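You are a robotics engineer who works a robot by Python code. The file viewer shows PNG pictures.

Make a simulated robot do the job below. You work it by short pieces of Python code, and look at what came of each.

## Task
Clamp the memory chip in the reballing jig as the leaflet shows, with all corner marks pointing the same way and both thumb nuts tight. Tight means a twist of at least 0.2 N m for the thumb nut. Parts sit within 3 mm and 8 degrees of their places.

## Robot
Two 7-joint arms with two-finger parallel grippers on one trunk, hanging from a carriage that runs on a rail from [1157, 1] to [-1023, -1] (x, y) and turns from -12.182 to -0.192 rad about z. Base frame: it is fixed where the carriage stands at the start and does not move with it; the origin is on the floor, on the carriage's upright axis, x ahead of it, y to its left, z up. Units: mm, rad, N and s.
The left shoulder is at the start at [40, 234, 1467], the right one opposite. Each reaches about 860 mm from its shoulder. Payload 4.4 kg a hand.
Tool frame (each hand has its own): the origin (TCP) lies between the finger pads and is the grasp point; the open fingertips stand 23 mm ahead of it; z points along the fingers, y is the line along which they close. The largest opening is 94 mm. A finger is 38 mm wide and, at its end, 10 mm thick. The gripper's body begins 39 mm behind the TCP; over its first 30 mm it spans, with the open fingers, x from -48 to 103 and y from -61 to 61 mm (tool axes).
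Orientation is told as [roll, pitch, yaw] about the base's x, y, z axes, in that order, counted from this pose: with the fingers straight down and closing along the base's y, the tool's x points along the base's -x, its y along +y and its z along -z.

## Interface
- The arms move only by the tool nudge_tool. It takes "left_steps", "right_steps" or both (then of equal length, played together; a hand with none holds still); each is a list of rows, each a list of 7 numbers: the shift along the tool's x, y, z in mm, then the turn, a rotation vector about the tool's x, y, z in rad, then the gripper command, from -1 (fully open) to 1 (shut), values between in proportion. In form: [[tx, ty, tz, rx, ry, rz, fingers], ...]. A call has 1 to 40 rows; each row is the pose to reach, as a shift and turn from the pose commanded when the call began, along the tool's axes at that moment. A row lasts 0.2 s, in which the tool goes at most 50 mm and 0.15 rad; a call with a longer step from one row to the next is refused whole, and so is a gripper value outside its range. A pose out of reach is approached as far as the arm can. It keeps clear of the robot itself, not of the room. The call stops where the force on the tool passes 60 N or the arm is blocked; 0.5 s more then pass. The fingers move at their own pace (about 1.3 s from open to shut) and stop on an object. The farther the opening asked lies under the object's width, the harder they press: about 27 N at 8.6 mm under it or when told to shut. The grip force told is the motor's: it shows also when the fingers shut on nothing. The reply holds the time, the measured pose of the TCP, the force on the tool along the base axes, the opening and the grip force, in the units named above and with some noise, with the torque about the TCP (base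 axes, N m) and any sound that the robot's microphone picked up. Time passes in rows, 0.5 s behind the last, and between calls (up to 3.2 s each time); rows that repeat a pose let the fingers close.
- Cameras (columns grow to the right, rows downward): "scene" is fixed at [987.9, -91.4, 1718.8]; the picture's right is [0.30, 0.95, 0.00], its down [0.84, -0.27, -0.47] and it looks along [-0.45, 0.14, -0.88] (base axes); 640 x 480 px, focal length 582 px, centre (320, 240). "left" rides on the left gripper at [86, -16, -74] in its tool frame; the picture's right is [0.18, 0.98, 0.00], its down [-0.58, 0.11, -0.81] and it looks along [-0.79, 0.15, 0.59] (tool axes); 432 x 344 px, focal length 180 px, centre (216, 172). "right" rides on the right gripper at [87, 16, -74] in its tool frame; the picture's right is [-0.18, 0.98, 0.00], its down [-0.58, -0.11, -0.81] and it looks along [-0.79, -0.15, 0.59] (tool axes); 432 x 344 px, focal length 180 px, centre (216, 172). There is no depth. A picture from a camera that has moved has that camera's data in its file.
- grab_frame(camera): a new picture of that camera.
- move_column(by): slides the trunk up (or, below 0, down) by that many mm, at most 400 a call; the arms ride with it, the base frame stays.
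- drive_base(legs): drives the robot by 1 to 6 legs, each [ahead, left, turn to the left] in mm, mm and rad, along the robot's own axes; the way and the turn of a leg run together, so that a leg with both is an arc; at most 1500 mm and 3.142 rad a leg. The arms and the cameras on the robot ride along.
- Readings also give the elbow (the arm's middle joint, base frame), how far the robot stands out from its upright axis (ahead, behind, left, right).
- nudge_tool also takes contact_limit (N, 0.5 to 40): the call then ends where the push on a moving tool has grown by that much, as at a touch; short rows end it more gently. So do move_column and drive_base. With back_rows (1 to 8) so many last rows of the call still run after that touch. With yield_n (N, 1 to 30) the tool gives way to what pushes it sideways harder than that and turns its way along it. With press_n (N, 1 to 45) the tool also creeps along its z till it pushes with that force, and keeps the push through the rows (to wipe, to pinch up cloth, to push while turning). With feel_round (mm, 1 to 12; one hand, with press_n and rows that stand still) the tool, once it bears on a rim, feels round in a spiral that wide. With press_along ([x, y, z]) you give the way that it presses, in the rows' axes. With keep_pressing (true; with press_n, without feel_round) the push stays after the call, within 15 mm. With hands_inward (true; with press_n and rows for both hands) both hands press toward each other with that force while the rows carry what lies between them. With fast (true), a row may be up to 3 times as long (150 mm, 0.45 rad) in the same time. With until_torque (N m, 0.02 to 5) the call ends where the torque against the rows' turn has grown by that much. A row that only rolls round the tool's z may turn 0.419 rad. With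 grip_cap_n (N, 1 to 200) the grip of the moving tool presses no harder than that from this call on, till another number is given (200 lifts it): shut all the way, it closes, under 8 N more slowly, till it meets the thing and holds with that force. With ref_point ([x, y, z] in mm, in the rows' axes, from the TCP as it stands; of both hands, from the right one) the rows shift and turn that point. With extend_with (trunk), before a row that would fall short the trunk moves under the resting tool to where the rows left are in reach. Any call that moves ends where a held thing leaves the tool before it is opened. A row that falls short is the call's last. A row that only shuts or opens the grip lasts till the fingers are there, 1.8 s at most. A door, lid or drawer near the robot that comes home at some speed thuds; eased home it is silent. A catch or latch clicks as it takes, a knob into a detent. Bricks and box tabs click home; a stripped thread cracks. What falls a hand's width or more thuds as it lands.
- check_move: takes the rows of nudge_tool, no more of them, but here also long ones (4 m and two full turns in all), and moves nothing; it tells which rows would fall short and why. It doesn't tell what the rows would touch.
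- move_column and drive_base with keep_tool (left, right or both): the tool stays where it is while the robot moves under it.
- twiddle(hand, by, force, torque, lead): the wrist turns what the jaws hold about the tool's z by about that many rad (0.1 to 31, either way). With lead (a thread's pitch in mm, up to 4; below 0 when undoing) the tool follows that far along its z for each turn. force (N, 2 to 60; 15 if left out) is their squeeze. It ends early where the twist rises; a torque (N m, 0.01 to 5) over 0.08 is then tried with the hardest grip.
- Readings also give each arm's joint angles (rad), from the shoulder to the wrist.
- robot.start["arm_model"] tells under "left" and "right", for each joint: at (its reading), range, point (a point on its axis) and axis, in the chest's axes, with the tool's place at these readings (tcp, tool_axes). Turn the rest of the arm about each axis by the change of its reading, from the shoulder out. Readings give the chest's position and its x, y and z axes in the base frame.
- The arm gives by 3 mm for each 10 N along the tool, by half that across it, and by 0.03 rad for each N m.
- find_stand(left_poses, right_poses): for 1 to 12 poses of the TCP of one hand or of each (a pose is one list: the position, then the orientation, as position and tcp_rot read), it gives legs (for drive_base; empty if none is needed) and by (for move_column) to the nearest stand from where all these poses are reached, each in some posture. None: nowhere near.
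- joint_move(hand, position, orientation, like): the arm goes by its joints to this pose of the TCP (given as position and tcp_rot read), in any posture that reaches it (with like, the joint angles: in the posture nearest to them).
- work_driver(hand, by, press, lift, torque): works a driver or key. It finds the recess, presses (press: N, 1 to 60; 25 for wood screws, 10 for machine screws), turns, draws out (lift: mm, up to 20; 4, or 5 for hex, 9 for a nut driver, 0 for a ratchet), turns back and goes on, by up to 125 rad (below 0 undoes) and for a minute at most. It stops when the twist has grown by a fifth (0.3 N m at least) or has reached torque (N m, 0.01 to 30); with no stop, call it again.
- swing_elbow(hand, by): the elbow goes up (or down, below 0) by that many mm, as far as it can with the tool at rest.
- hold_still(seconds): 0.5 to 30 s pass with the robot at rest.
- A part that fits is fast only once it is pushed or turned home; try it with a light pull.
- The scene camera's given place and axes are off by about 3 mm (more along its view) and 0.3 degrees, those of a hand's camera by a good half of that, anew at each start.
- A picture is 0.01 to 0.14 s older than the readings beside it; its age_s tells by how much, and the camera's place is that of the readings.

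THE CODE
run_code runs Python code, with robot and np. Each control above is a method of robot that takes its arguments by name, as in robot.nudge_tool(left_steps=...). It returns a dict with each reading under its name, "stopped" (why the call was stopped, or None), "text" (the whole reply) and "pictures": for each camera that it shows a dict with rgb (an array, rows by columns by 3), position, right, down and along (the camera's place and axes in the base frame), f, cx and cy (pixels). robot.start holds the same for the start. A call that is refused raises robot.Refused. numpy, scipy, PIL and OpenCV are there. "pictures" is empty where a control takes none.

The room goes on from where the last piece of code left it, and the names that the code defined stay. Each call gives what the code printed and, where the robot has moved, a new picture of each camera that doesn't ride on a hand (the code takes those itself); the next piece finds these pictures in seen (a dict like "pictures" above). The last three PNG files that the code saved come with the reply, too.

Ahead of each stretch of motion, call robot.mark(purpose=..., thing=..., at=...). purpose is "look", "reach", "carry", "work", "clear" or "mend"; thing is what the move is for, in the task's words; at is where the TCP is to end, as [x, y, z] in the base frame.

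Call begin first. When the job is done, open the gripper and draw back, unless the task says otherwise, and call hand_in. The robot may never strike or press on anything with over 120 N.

Request:
begin()

```text
The code runs in /workdir/runs/start0.
clock: 0.0
left_position: [458.4, 227.0, 1143.5]
left_tcp_rot: [0.0, 0.0, -0.001]
left_wrist_force: [0.1, 0.1, -0.4]
left_moment: [0.0, 0.0, -0.01]
left_finger_gap: 94.0
left_grip_force: 0.0
left_joint angles: [0.492, 0.546, -0.557, 1.939, 0.78, -2.004, 0.735]
left_elbow: [216.9, 412.8, 1189.3]
right_position: [547.2, -133.6, 1105.0]
right_tcp_rot: [0.0, -0.001, -0.001]
right_wrist_force: [0.9, -0.2, -0.3]
right_moment: [-0.01, 0.03, -0.05]
right_finger_gap: 94.0
right_grip_force: 0.0
right_joint angles: [0.789, 0.384, -0.916, 1.508, 0.826, -1.752, 0.808]
right_elbow: [306.3, -351.0, 1227.8]
trunk travel left (down, up): [-604.0, 166.0]
robot x, y, heading: [2.3, 4.2, -0.002]
stands out: [601.0, 94.0, 496.0, 435.0]
chest position: [0.2, 1.6, 1466.7]
chest axes: [[1.0, 0.0, 0.0], [0.0, 1.0, 0.0], [0.0, 0.0, 1.0]]
at 0 s; pictures: scene
```

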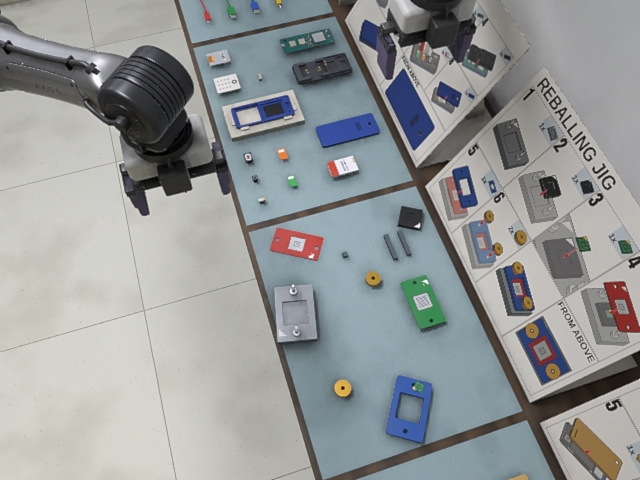

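```python
from PIL import Image
import cv2, json
print(robot.start.keys())
print(robot.start['arm_model'])
P={}
for c in ['scene','left','right']:
    r=robot.grab_frame(camera=c)
    p=r['pictures'][c]; P[c]=p
    print(c,{k:v for k,v in p.items() if k!='rgb'})
def save(img,name,s=1,box=None):
    im=Image.fromarray(img)
    if box: im=im.crop(box)
    im=im.resize((int(im.width*s),int(im.height*s)),Image.BICUBIC)
    im.save(name)
save(P['scene']['rgb'],'leaf.png',4,(420,60,640,410))
save(P['left']['rgb'],'l.png',2.5)
save(P['right']['rgb'],'r.png',2.5)
```

```text
dict_keys(['stopped', 'text', 'clock', 'left_position', 'left_tcp_rot', 'left_wrist_force', 'left_moment', 'left_finger_gap', 'left_grip_force', 'left_joint angles', 'left_elbow', 'right_position', 'right_tcp_rot', 'right_wrist_force', 'right_moment', 'right_finger_gap', 'right_grip_force', 'right_joint angles', 'right_elbow', 'trunk travel left (down, up)', 'robot x, y, heading', 'stands out', 'chest position', 'chest axes', 'pictures', 'arm_model'])
{'left': {'at': [0.49166, 0.54681, -0.55728, 1.93976, 0.78051, -2.00346, 0.73548], 'range': [[-1.15192, 2.96706], [-0.40143, 2.56563], [-2.56563, 2.56563], [0.03491, 2.51327], [-2.86234, 2.86234], [-2.00713, 2.00713], [-3.00197, 3.00197]], 'point': [[40.0, 161.4, 0.0], [40.0, 234.4, 0.0], [85.3, 292.8, -84.6], [218.5, 414.9, -277.0], [310.3, 361.6, -253.6], [459.3, 226.8, -160.8], [459.3, 226.8, -215.8]], 'axis': [[0.0, -1.0, 0.0], [0.8816, 0.0, 0.4721], [-0.4033, -0.5199, 0.753], [-0.258, -0.7249, -0.6387], [-0.6734, 0.6089, -0.4192], [-0.6708, -0.7417, 0.0002], [0.0003, 0.0, 1.0]], 'slides': [False, False, False, False, False, False, False], 'tcp': [459.3, 226.8, -322.8], 'tool_axes': [[-1.0, -0.0003, 0.0003], [-0.0003, 1.0, 0.0], [-0.0003, 0.0, -1.0]]}, 'right':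 {'at': [0.78837, 0.38362, -0.91647, 1.50849, 0.82589, -1.75283, 0.80774], 'range': [[-1.15192, 2.96706], [-0.40143, 2.56563], [-2.56563, 2.56563], [0.03491, 2.51327], [-2.86234, 2.86234], [-2.00713, 2.00713], [-3.00197, 3.00197]], 'point': [[40.0, -161.4, 0.0], [40.0, -234.3, 0.0], [113.9, -276.4, -73.4], [306.3, -351.5, -237.8], [396.4, -290.5, -239.8], [546.7, -133.1, -199.7], [546.7, -133.2, -254.7]], 'axis': [[0.0, -1.0, 0.0], [-0.7049, 0.0, -0.7093], [0.6577, -0.3742, -0.6537], [0.3978, -0.5643, 0.7234], [0.6793, 0.7111, 0.1812], [0.723, -0.6908, 0.0006], [0.0005, -0.0003, -1.0]], 'slides': [False, False, False, False, False, False, False], 'tcp': [546.8, -133.2, -361.7], 'tool_axes': [[-1.0, -0.0004, -0.0005], [-0.0004, 1.0, -0.0003], [0.0005, -0.0003, -1.0]]}}
scene {'position': array([ 987.9,  -91.4, 1718.8]), 'right': array([0.3049, 0.9524, 0.    ]), 'down': array([ 0.8409, -0.2692, -0.4695]), 'along': array([-0.4471,  0.1431, -0.8829]), 'f': 581.5, 'cx': 320.0, 'cy': 240.0, 'age_s': 0.054}
left {'position': array([ 373. ,  211.4, 1219.4]), 'right': array([-0.1852,  0.9827, -0.0012]), 'down': array([0.5813, 0.1105, 0.8061]), 'along': array([ 0.7923,  0.1486, -0.5917]), 'f': 179.5, 'cx': 216.0, 'cy': 172.0, 'age_s': 0.031}
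right {'position': array([ 460.2, -116.3, 1178.6]), 'right': array([ 0.1822,  0.9833, -0.0013]), 'down': array([ 0.5814, -0.1067,  0.8065]), 'along': array([ 0.7929, -0.1477, -0.5912]), 'f': 179.5, 'cx': 216.0, 'cy': 172.0, 'age_s': 0.034}
at 0 s; pictures: leaf.png, l.png, r.png
```

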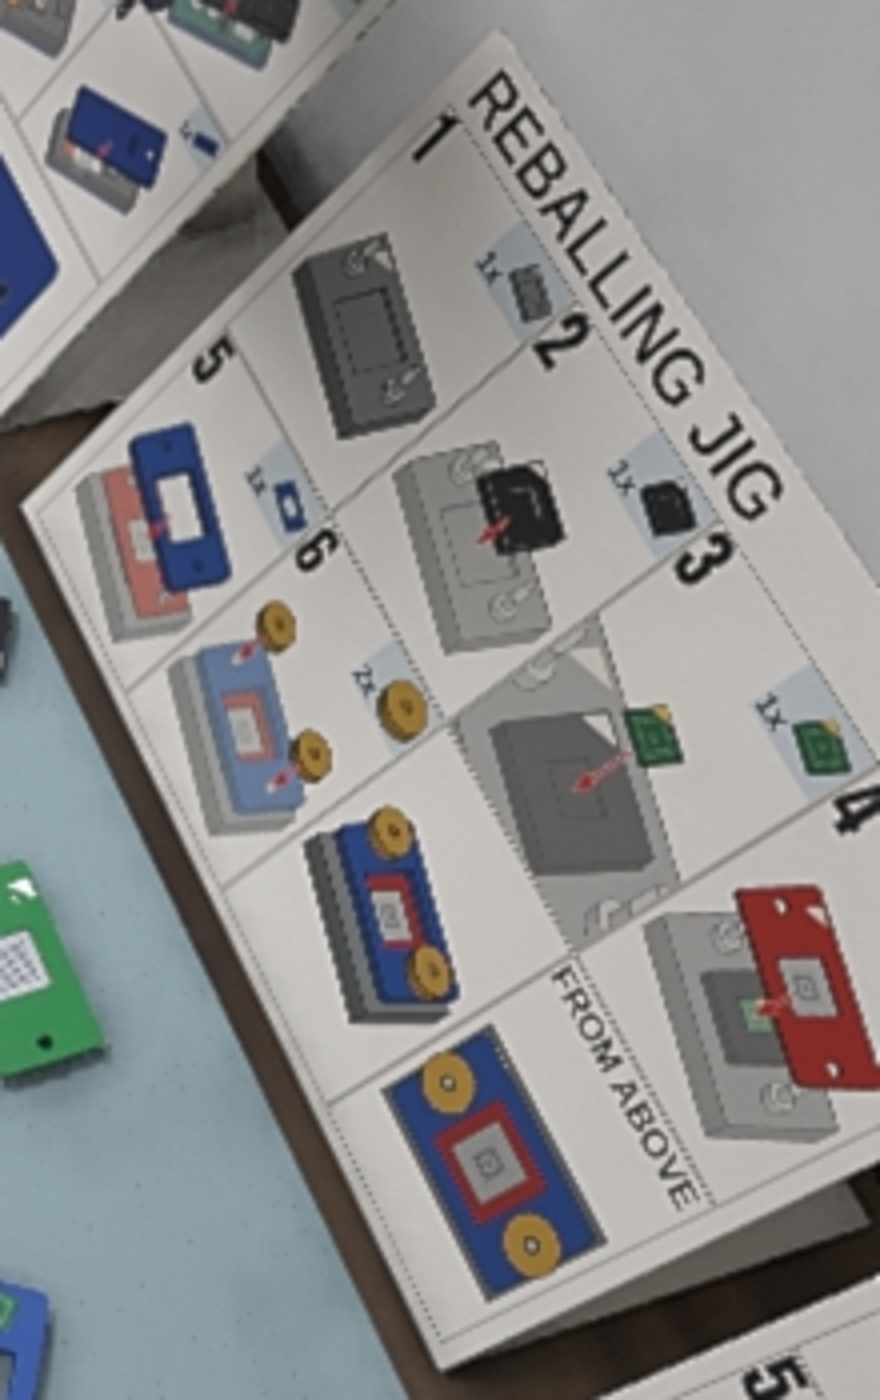

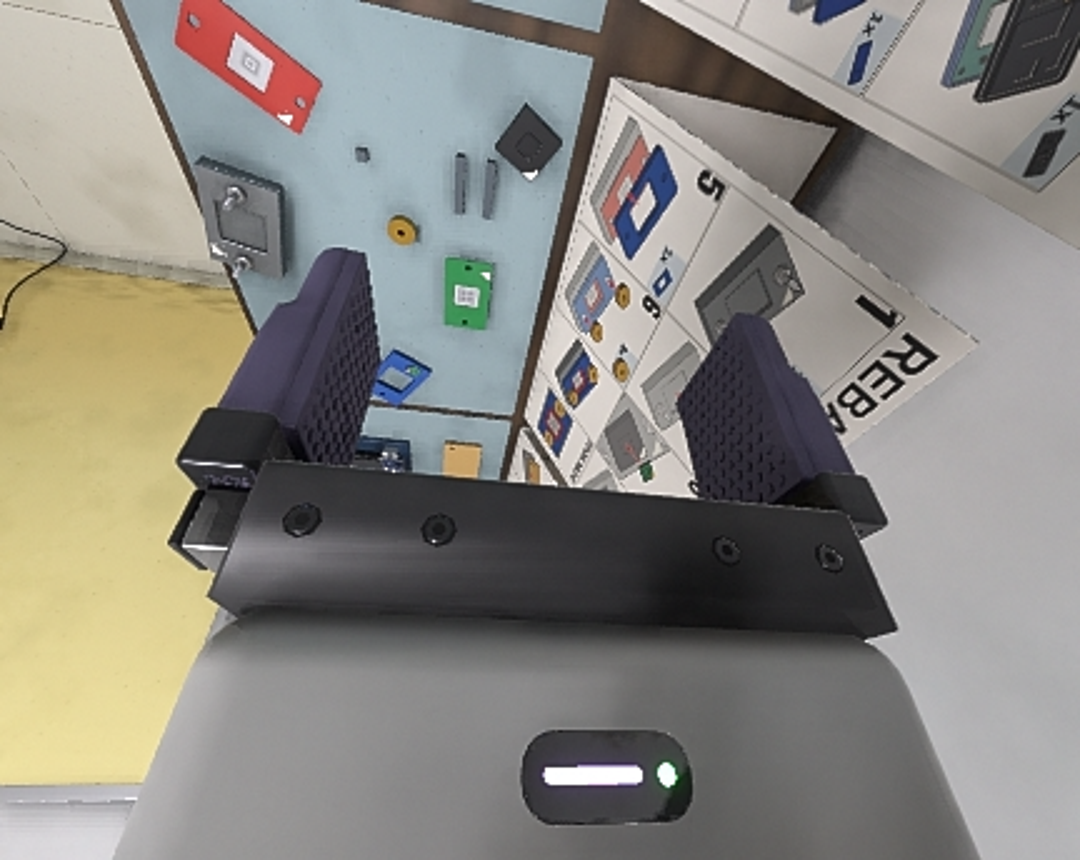

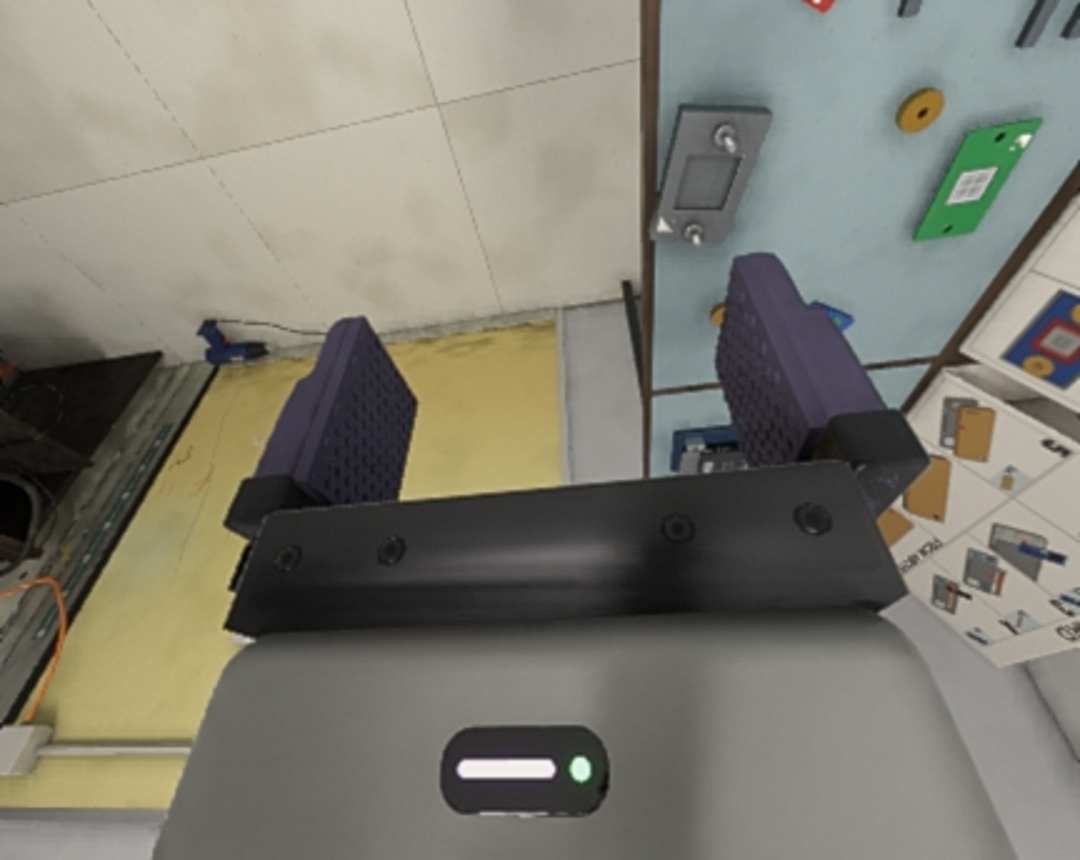

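```python
def avg(c,n=8):
    fs=[robot.grab_frame(camera=c)['pictures'][c] for i in range(n)]
    p=dict(fs[-1]); p['rgb']=np.clip(np.mean([f['rgb'].astype(float) for f in fs],0),0,255).round().astype(np.uint8)
    for k in ['position','right','down','along']:
        p[k]=np.mean([f[k] for f in fs],0)
    return p
S0=avg('scene',12); L0=avg('left'); R0=avg('right')
save(S0['rgb'],'a.png',6,(260,190,450,350))
save(S0['rgb'],'b.png',6,(260,270,460,460))
save(L0['rgb'],'c.png',6,(60,0,250,175))
```

```text
at 0 s; pictures: a.png, b.png, c.png
```

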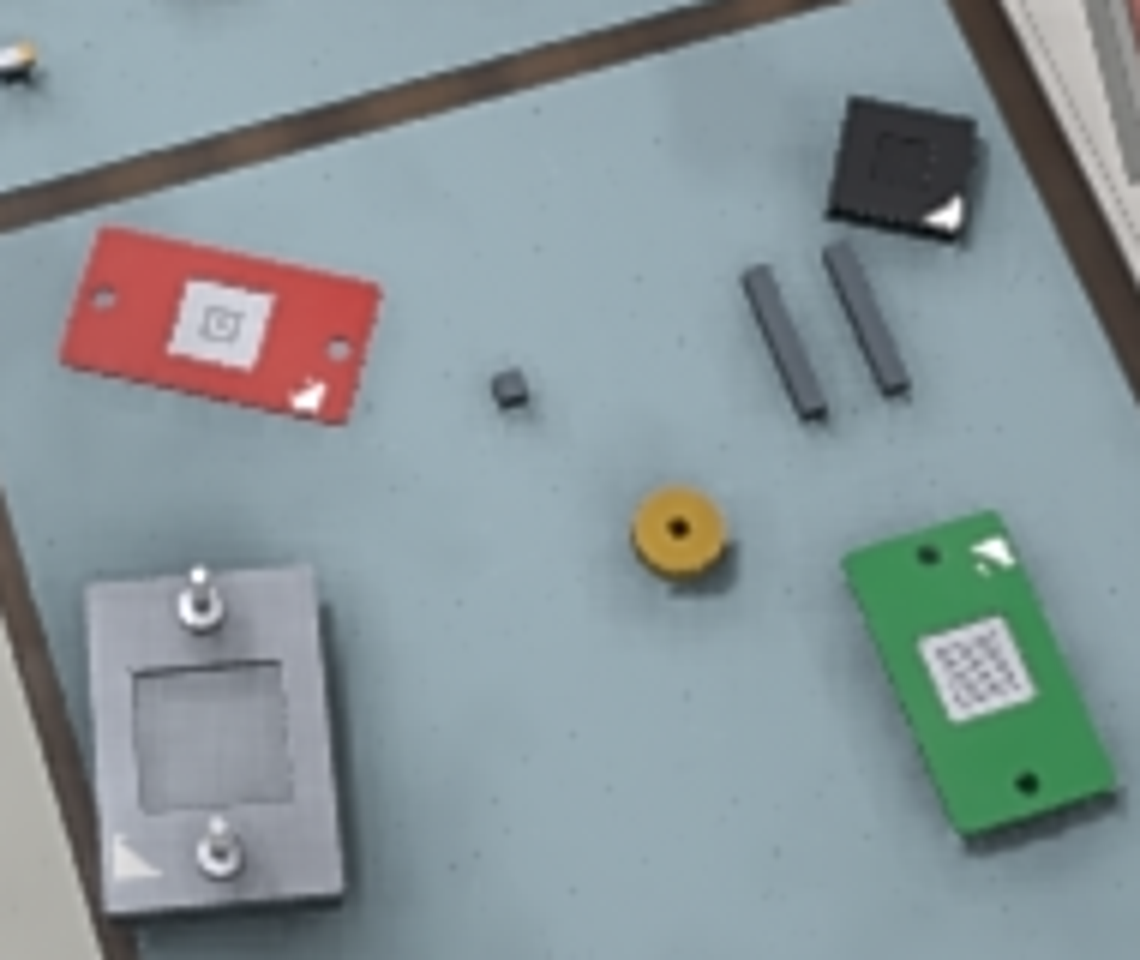

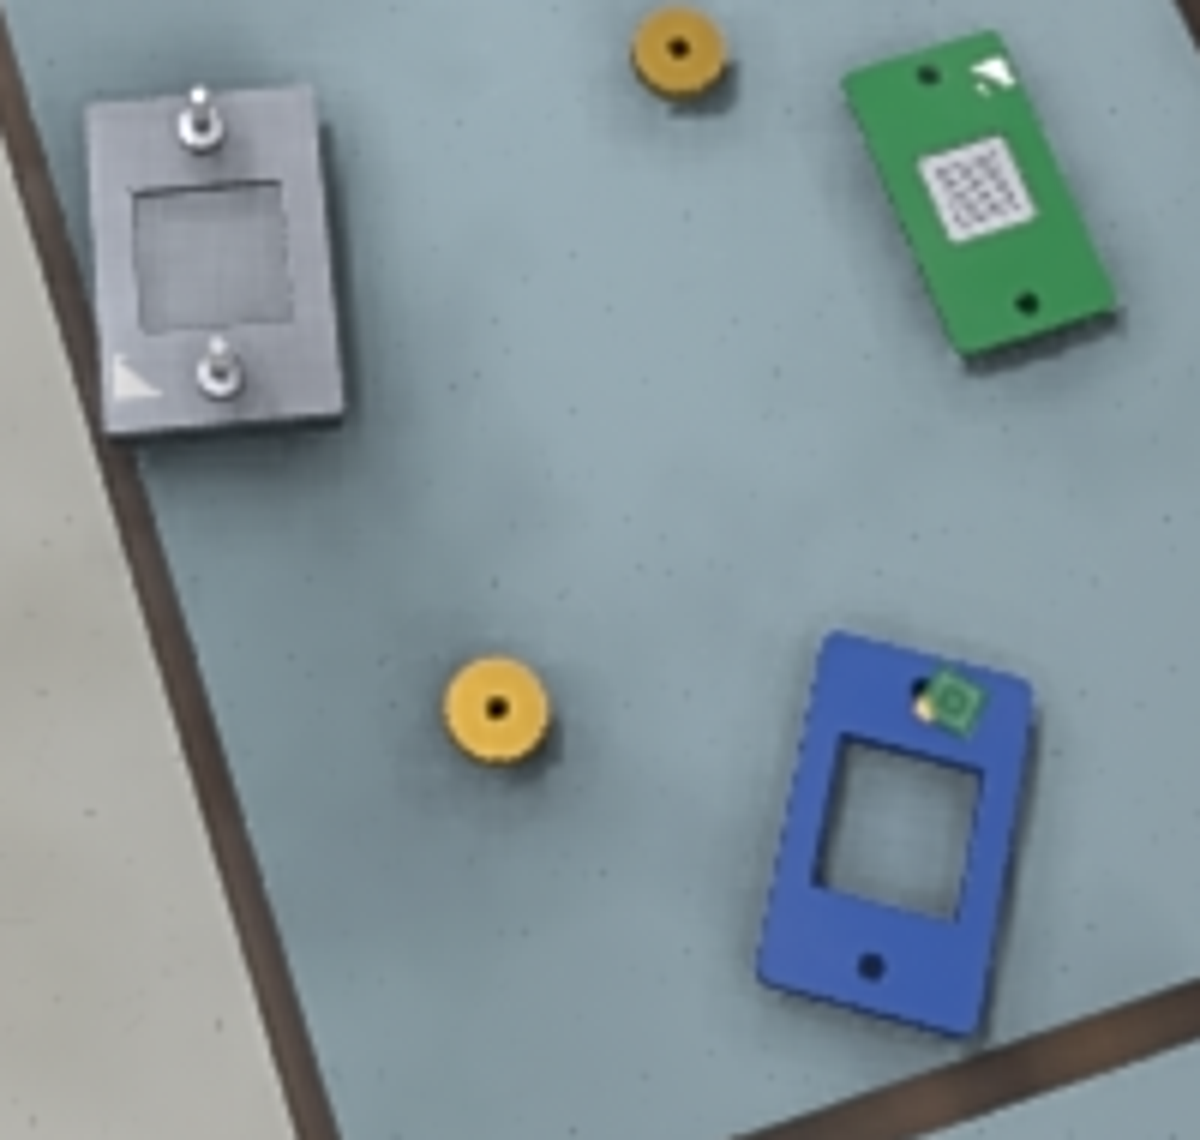

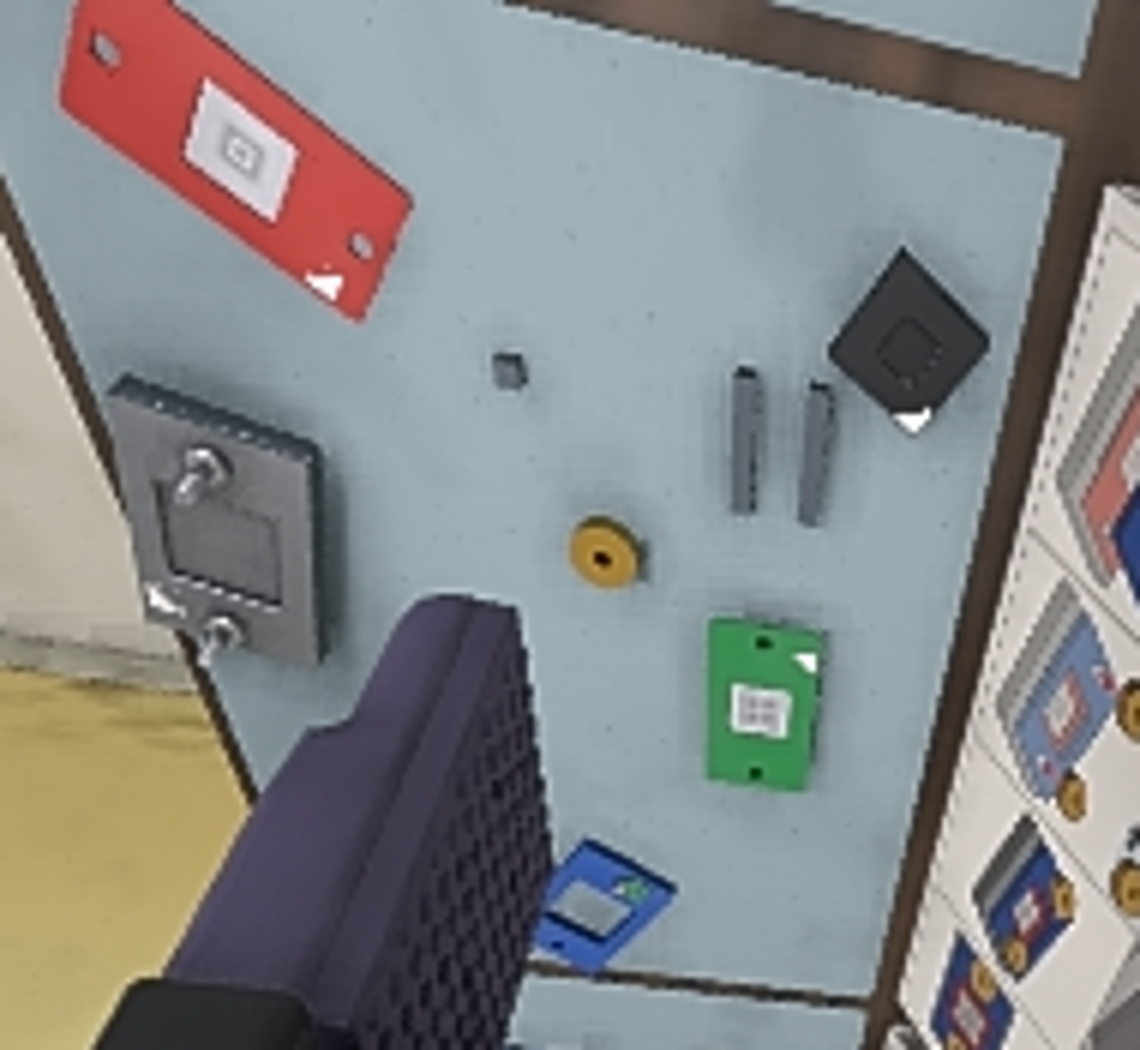

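```python
def ray(p,u,v):
    d=p['along']+p['right']*(u-p['cx'])/p['f']+p['down']*(v-p['cy'])/p['f']
    return d/np.linalg.norm(d)
def onz(p,u,v,z):
    d=ray(p,u,v); return p['position']+d*(z-p['position'][2])/d[2]
def proj(p,X):
    d=np.asarray(X,float)-p['position']; 
    w=d@p['along']
    return np.stack([p['cx']+p['f']*(d@p['right'])/w,p['cy']+p['f']*(d@p['down'])/w],-1)
def tri(obs):
    A=np.zeros((3,3));b=np.zeros(3)
    for p,u,v in obs:
        d=ray(p,u,v);M=np.eye(3)-np.outer(d,d);A+=M;b+=M@p['position']
    X=np.linalg.solve(A,b)
    return X,[np.round(proj(p,X)-[u,v],1) for p,u,v in obs]
# crop coords -> pixel coords (pixel centres)
def cp(box,s,x,y): return (box[0]+x/s-0.5, box[1]+y/s-0.5)
sa=lambda x,y:(S0,)+cp((260,190),6,x,y)
sb=lambda x,y:(S0,)+cp((260,270),6,x,y)
lc=lambda x,y:(L0,)+cp((60,0),6,x,y)
rr=lambda x,y:(R0,)+cp((0,0),2.5,x,y)
for n,o in dict(nut1=[sa(679,527),lc(602,558),rr(922,112)],
   redhole1=[sa(104,298),lc(104,48)],redhole2=[sa(339,348),lc(361,243)],
   redc=[sa(222,324),lc(240,151)],
   gh1=[sa(928,555),lc(764,642),rr(1000,136)],gh2=[sa(1027,783),lc(755,773),rr(947,230)],
   stud1=[sa(199,574),lc(183,495),rr(733,148)],stud2=[sa(217,823),lc(204,657),rr(697,243)],
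   cube=[sa(509,383),lc(508,374)],
   hold=[sa(903,161),lc(909,350)],
   chip=[sb(955,700),lc(630,888)],
   basemark=[sa(130,863),lc(161,600),rr(663,226)]).items():
    X,e=tri(o);print(n,X.round(1),e)
src=np.float32([[544,68],[425,187],[530,402],[700,310]])
save(S0['rgb'],'leaf.png',5,(480,100,640,330))
save(L0['rgb'],'leaf2.png',6,(195,20,400,210))
save(R0['rgb'],'r2.png',6,(250,0,432,170))
```

```text
nut1 [626.3 120.9 814.3] [array([ 1.3, -0.1]), array([-0.7, -0.1]), array([-0.4, -0.3])]
redhole1 [499.1 -14.6 801.2] [array([0.7, 0.3]), array([-1. , -0.7])]
redhole2 [536.3  47.3 801. ] [array([0.9, 0.3]), array([-0.9, -0.6])]
redc [517.8  16.4 800.8] [array([0.7, 0.3]), array([-0.8, -0.6])]
gh1 [654.5 186.  811.2] [array([ 1.3, -0.3]), array([-0.7, -0. ]), array([-0.4, -0.4])]
gh2 [726.6 185.8 812.1] [array([ 1.3, -0.2]), array([-0.6,  0.1]), array([-0.2, -0.5])]
stud1 [611.7 -15.1 844.5] [array([ 1.7, -0.2]), array([-0.7,  0.3]), array([-1. , -0.7])]
stud2 [680.8 -31.4 843. ] [array([ 1.3, -0.1]), array([-0.5, -0.1]), array([-0.6, -0. ])]
cube [565.5  90.8 807.1] [array([1.2, 0.2]), array([-1. , -0.7])]
hold [531.1 228.3 809. ] [array([ 1.2, -0.1]), array([-0.9, -0.6])]
chip [820.8 124.3 809.3] [array([0.2, 0. ]), array([-0.1, -0. ])]
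basemark [675.8 -54.9 818.3] [array([ 1.4, -0.2]), array([-0.5,  0. ]), array([-0.8, -0.1])]
at 0 s; pictures: leaf.png, leaf2.png, r2.png
```

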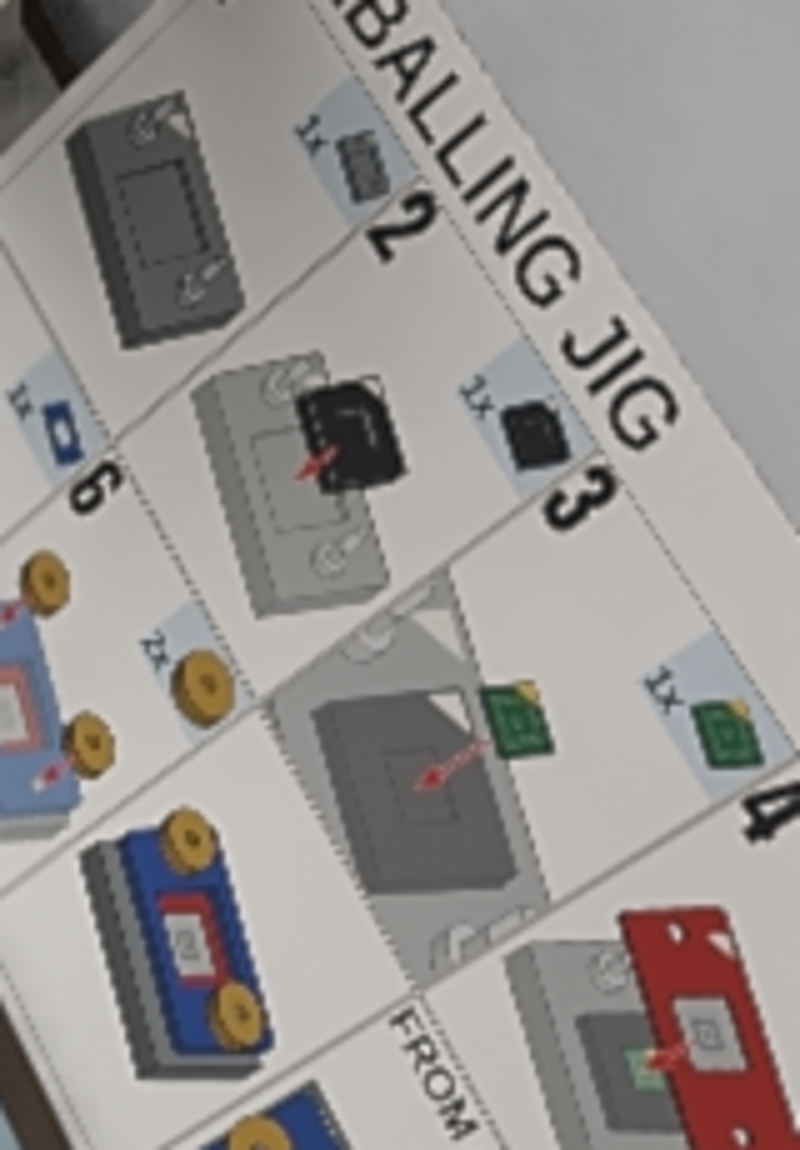

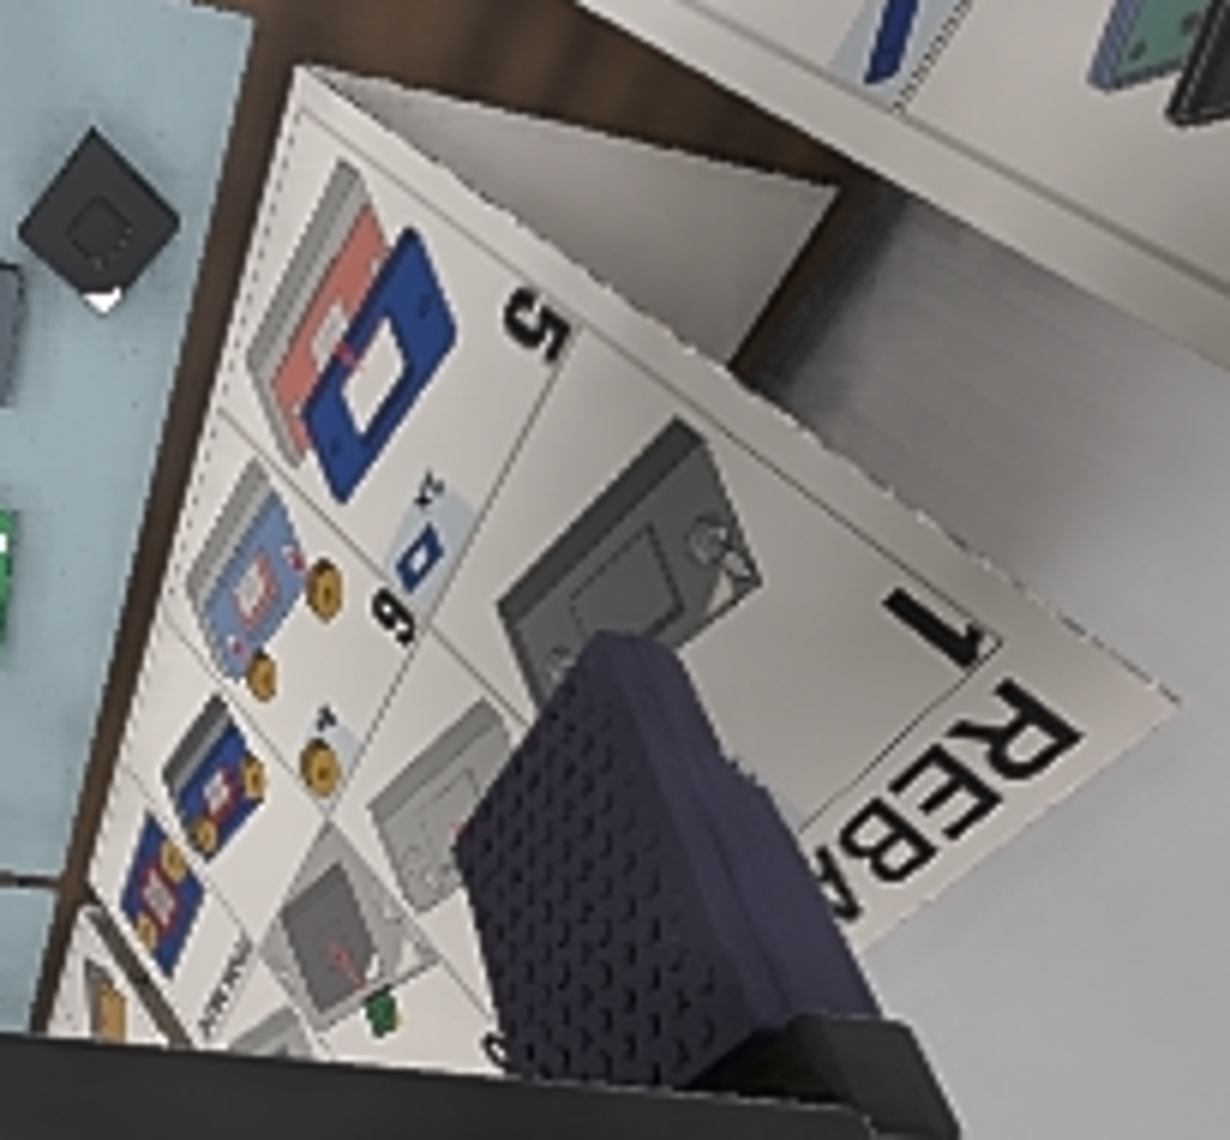

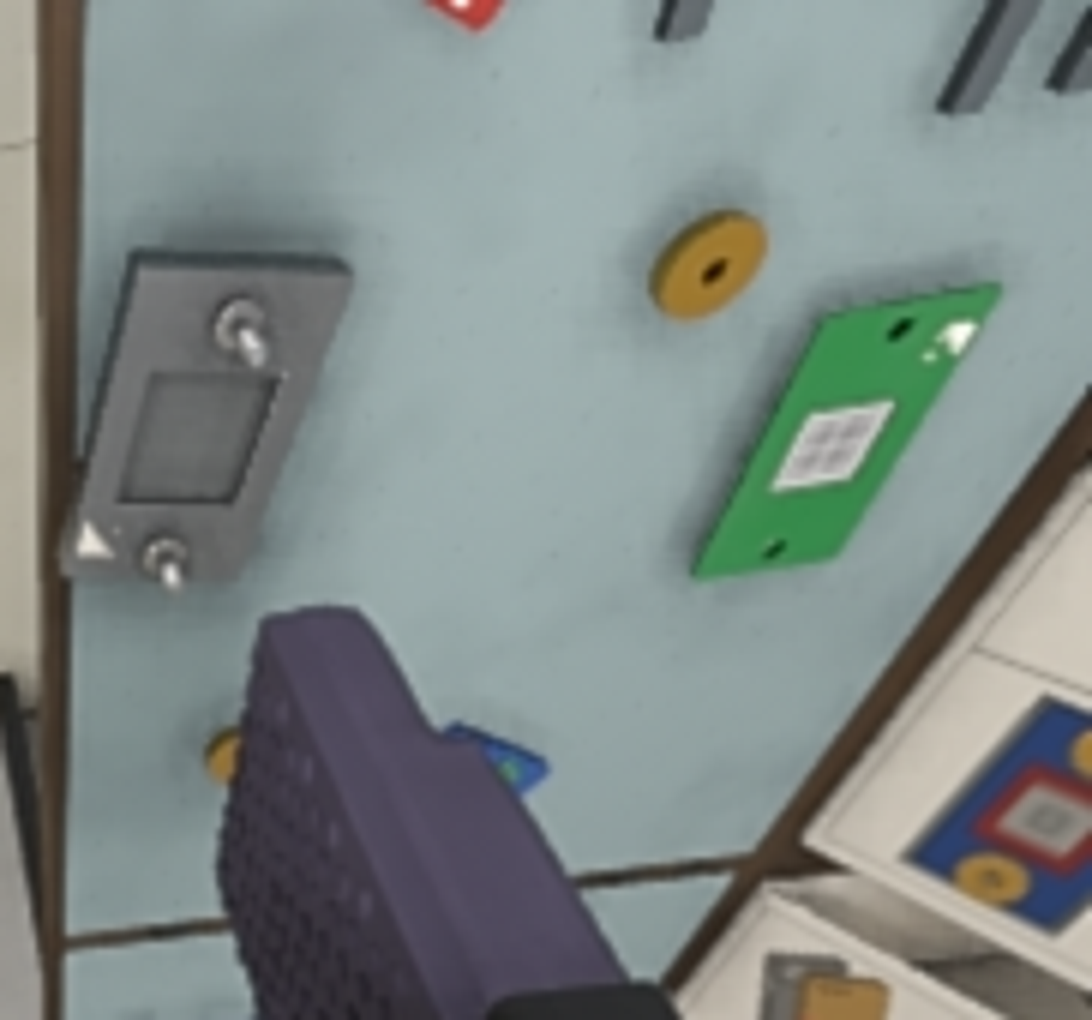

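```python
from PIL import ImageDraw
def ortho(p,cx,cy,z,half,res=0.1,name=None,grid=10,halfy=None):
    # picture: right = +x, up = +y
    hy=halfy or half
    n=int(2*half/res); m=int(2*hy/res)
    xs=cx-half+(np.arange(n)+.5)*res; ys=cy+hy-(np.arange(m)+.5)*res
    X,Y=np.meshgrid(xs,ys)
    uv=proj(p,np.stack([X,Y,np.full_like(X,z)],-1)).astype(np.float32)
    im=cv2.remap(p['rgb'],uv[...,0],uv[...,1],cv2.INTER_CUBIC)
    I=Image.fromarray(im)
    if grid:
        d=ImageDraw.Draw(I)
        for gx in np.arange(np.ceil((cx-half)/grid)*grid,cx+half,grid):
            u=(gx-cx+half)/res; d.line([u,0,u,8],fill=(255,255,0)); d.text((u+2,8),str(int(gx)),fill=(255,255,0))
            for gy in np.arange(np.ceil((cy-hy)/grid)*grid,cy+hy,grid):
                v=(cy+hy-gy)/res; d.line([u-2,v,u+2,v],fill=(255,0,255)); d.line([u,v-2,u,v+2],fill=(255,0,255))
        for gy in np.arange(np.ceil((cy-hy)/grid)*grid,cy+hy,grid):
            v=(cy+hy-gy)/res; d.line([0,v,8,v],fill=(255,255,0)); d.text((10,v-5),str(int(gy)),fill=(255,255,0))
    if name: I.save(name)
    return I
ortho(S0,690,100,805,240,0.4,'o1.png',50,200)
ortho(L0,690,100,805,240,0.4,'o2.png',50,200)
```

```text
at 0 s; pictures: o1.png, o2.png
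```

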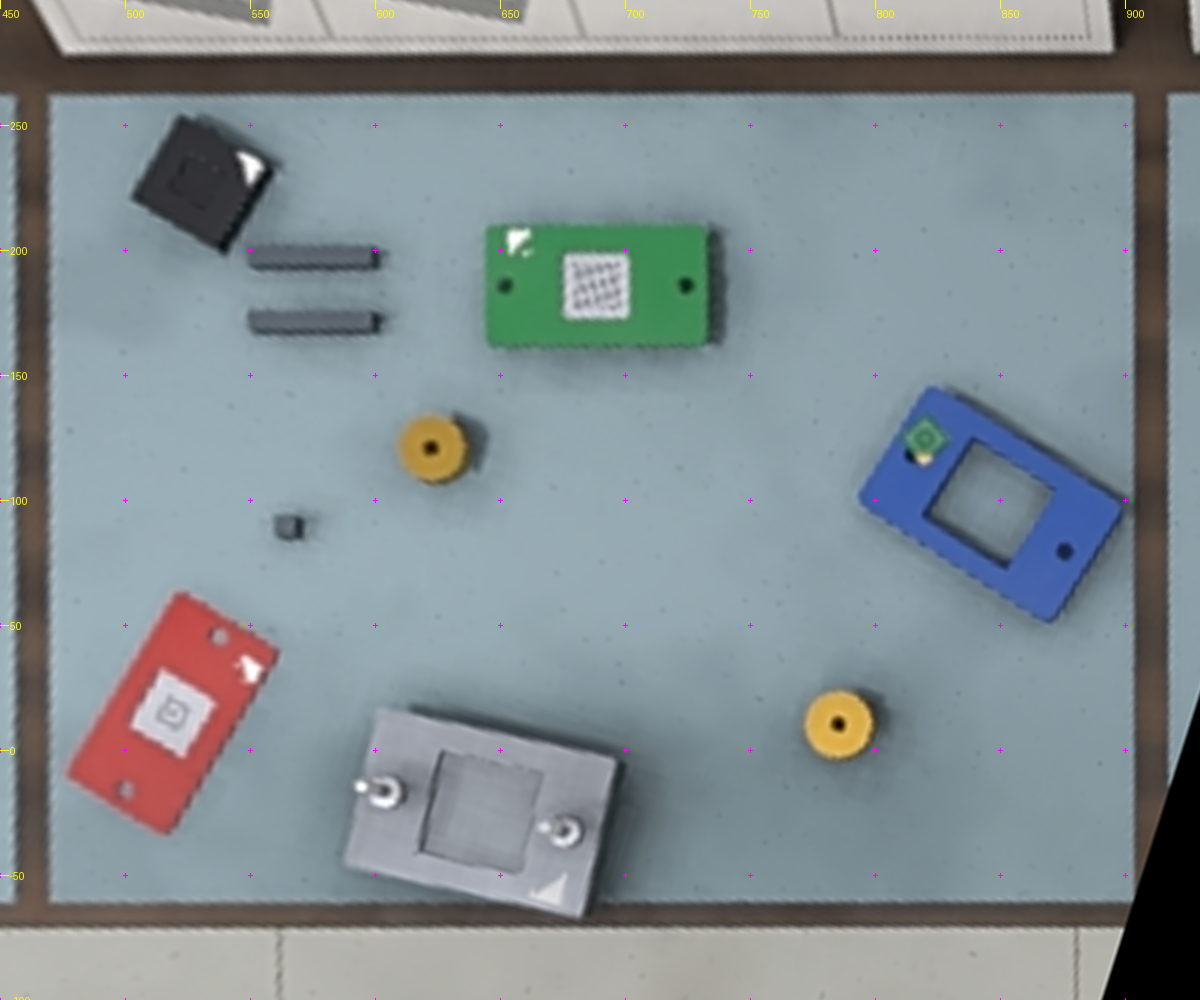

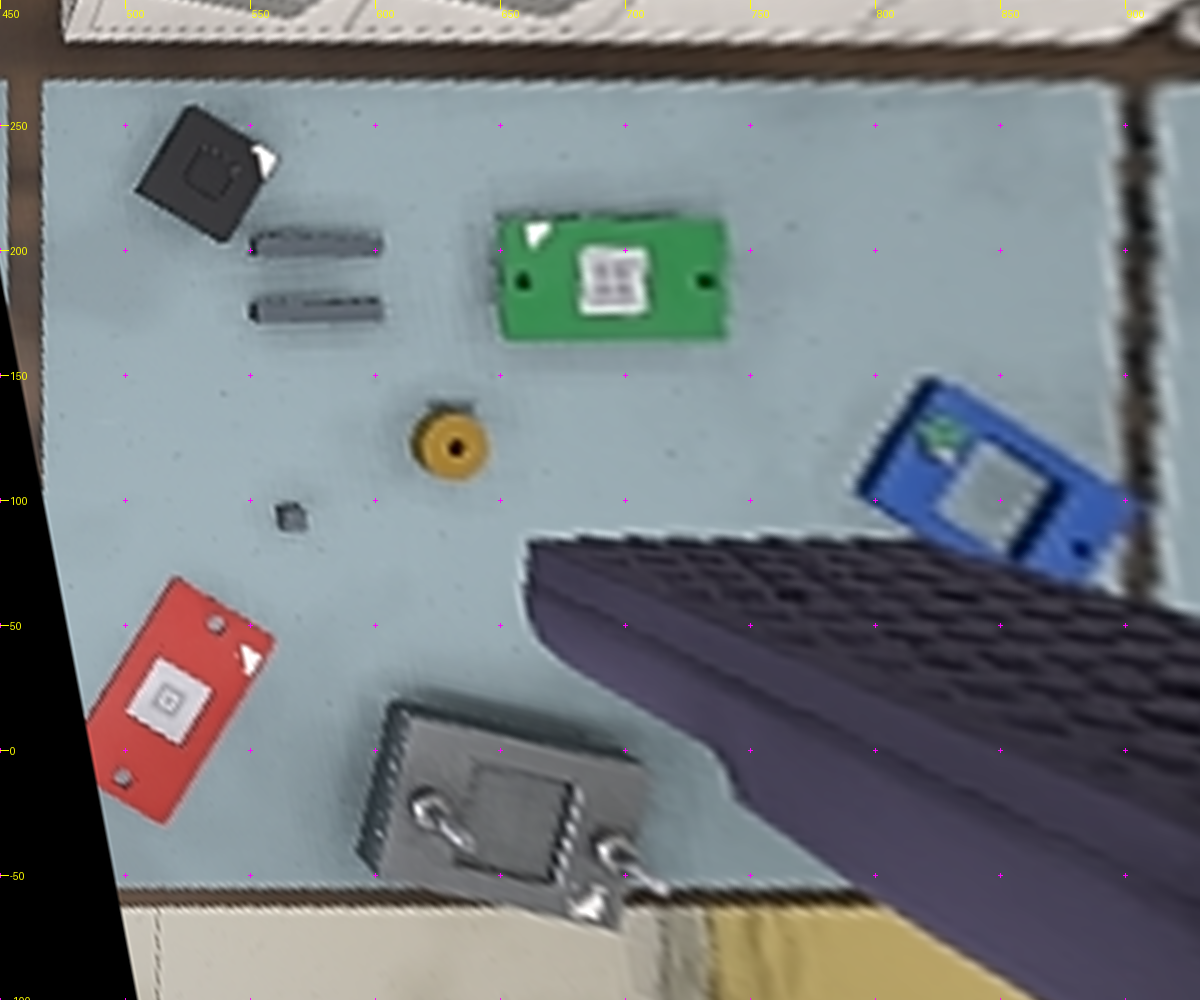

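```python
from scipy.spatial.transform import Rotation as Rot
R0T=np.diag([-1.,1,-1])
def Rtool(rpy): return Rot.from_euler('xyz',rpy).as_matrix()@R0T
st=robot.start
def toolcam(p,pos,rpy):
    R=Rtool(rpy); q=dict(p)
    q['position']=R.T@(p['position']-np.array(pos))
    for k in ['right','down','along']: q[k]=R.T@p[k]
    return q
RT=toolcam(R0,st['right_position'],st['right_tcp_rot']); LT=toolcam(L0,st['left_position'],st['left_tcp_rot'])
print({k:np.round(v,4) for k,v in RT.items() if k!='rgb'})
print({k:np.round(v,4) for k,v in LT.items() if k!='rgb'})
def planeview(p,O,ex,ey,hx,hy,res,name=None,grid=10):
    n=int(2*hx/res); m=int(2*hy/res)
    xs=-hx+(np.arange(n)+.5)*res; ys=hy-(np.arange(m)+.5)*res
    X,Y=np.meshgrid(xs,ys)
    W=np.array(O,float)+X[...,None]*np.array(ex,float)+Y[...,None]*np.array(ey,float)
    uv=proj(p,W).astype(np.float32)
    I=Image.fromarray(cv2.remap(p['rgb'],uv[...,0],uv[...,1],cv2.INTER_CUBIC))
    if grid:
        d=ImageDraw.Draw(I)
        for gx in np.arange(np.ceil(-hx/grid)*grid,hx,grid):
            u=(gx+hx)/res; d.text((u+2,2),str(int(gx)),fill=(255,255,0))
            for gy in np.arange(np.ceil(-hy/grid)*grid,hy,grid):
                v=(hy-gy)/res; d.line([u-2,v,u+2,v],fill=(255,0,255)); d.line([u,v-2,u,v+2],fill=(255,0,255))
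        for gy in np.arange(np.ceil(-hy/grid)*grid,hy,grid):
            v=(hy-gy)/res; d.text((2,v-5),str(int(gy)),fill=(255,255,0))
    if name: I.save(name)
    return I
def hcat(ims,name):
    W=sum(i.width for i in ims);H=max(i.height for i in ims)
    o=Image.new('RGB',(W,H));x=0
    for i in ims:o.paste(i,(x,0));x+=i.width
    o.save(name)
def bright(p,g=0.6):
    q=dict(p); q['rgb']=(255*(p['rgb']/255.)**g).astype(np.uint8); return q
hcat([planeview(bright(RT),[0,-47,0],[1,0,0],[0,0,1],35,40,.12),planeview(bright(LT),[0,47,0],[1,0,0],[0,0,1],35,40,.12)],'f.png')
# leaflet
l2=lambda x,y:(L0,)+cp((195,20),6,x,y)
s4=lambda x,y:(S0,)+cp((420,60),4,x,y)
print('top corner',tri([s4(499,30),l2(1180,702)]))
print('bottom corner',tri([s4(20,508),l2(298,65)]))
print('back foot',tri([s4(305,232),l2(838,187)]), onz(*l2(838,187),800))
print('wall foot',onz(*l2(880,185),800),onz(*s4(262,150),800))
save(S0['rgb'],'s.png',2)
```

```text
{'position': array([ 86.9436,  17.213 , -73.687 ]), 'right': array([-0.1812,  0.9835,  0.0015]), 'down': array([-0.5823, -0.1061, -0.8059]), 'along': array([-0.7925, -0.1469,  0.592 ]), 'f': np.float64(179.5), 'cx': np.float64(216.0), 'cy': np.float64(172.0), 'age_s': np.float64(0.034)}
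{'position': array([ 85.3844, -15.6854, -75.9   ]), 'right': array([0.1862, 0.9825, 0.0012]), 'down': array([-0.5812,  0.1111, -0.8061]), 'along': array([-0.7922,  0.1494,  0.5917]), 'f': np.float64(179.5), 'cx': np.float64(216.0), 'cy': np.float64(172.0), 'age_s': np.float64(0.031)}
top corner (array([ 475.13649039,  431.71410645, 1063.97935121]), [array([ 1.1, -1.4]), array([-2.5, -0.8])])
bottom corner (array([475.52155698, 281.7817542 , 802.02495517]), [array([ 1.6, -0.2]), array([-1.3, -1. ])])
back foot (array([446.30254578, 403.44088836, 919.79930668]), [array([-0.9,  0.6]), array([1.2, 0.5])]) [475.30808922 477.20120494 800.        ]
wall foot [472.11234116 490.87742292 800.        ] [308.62492477 482.71997055 800.        ]
at 0 s; pictures: f.png, s.png
```

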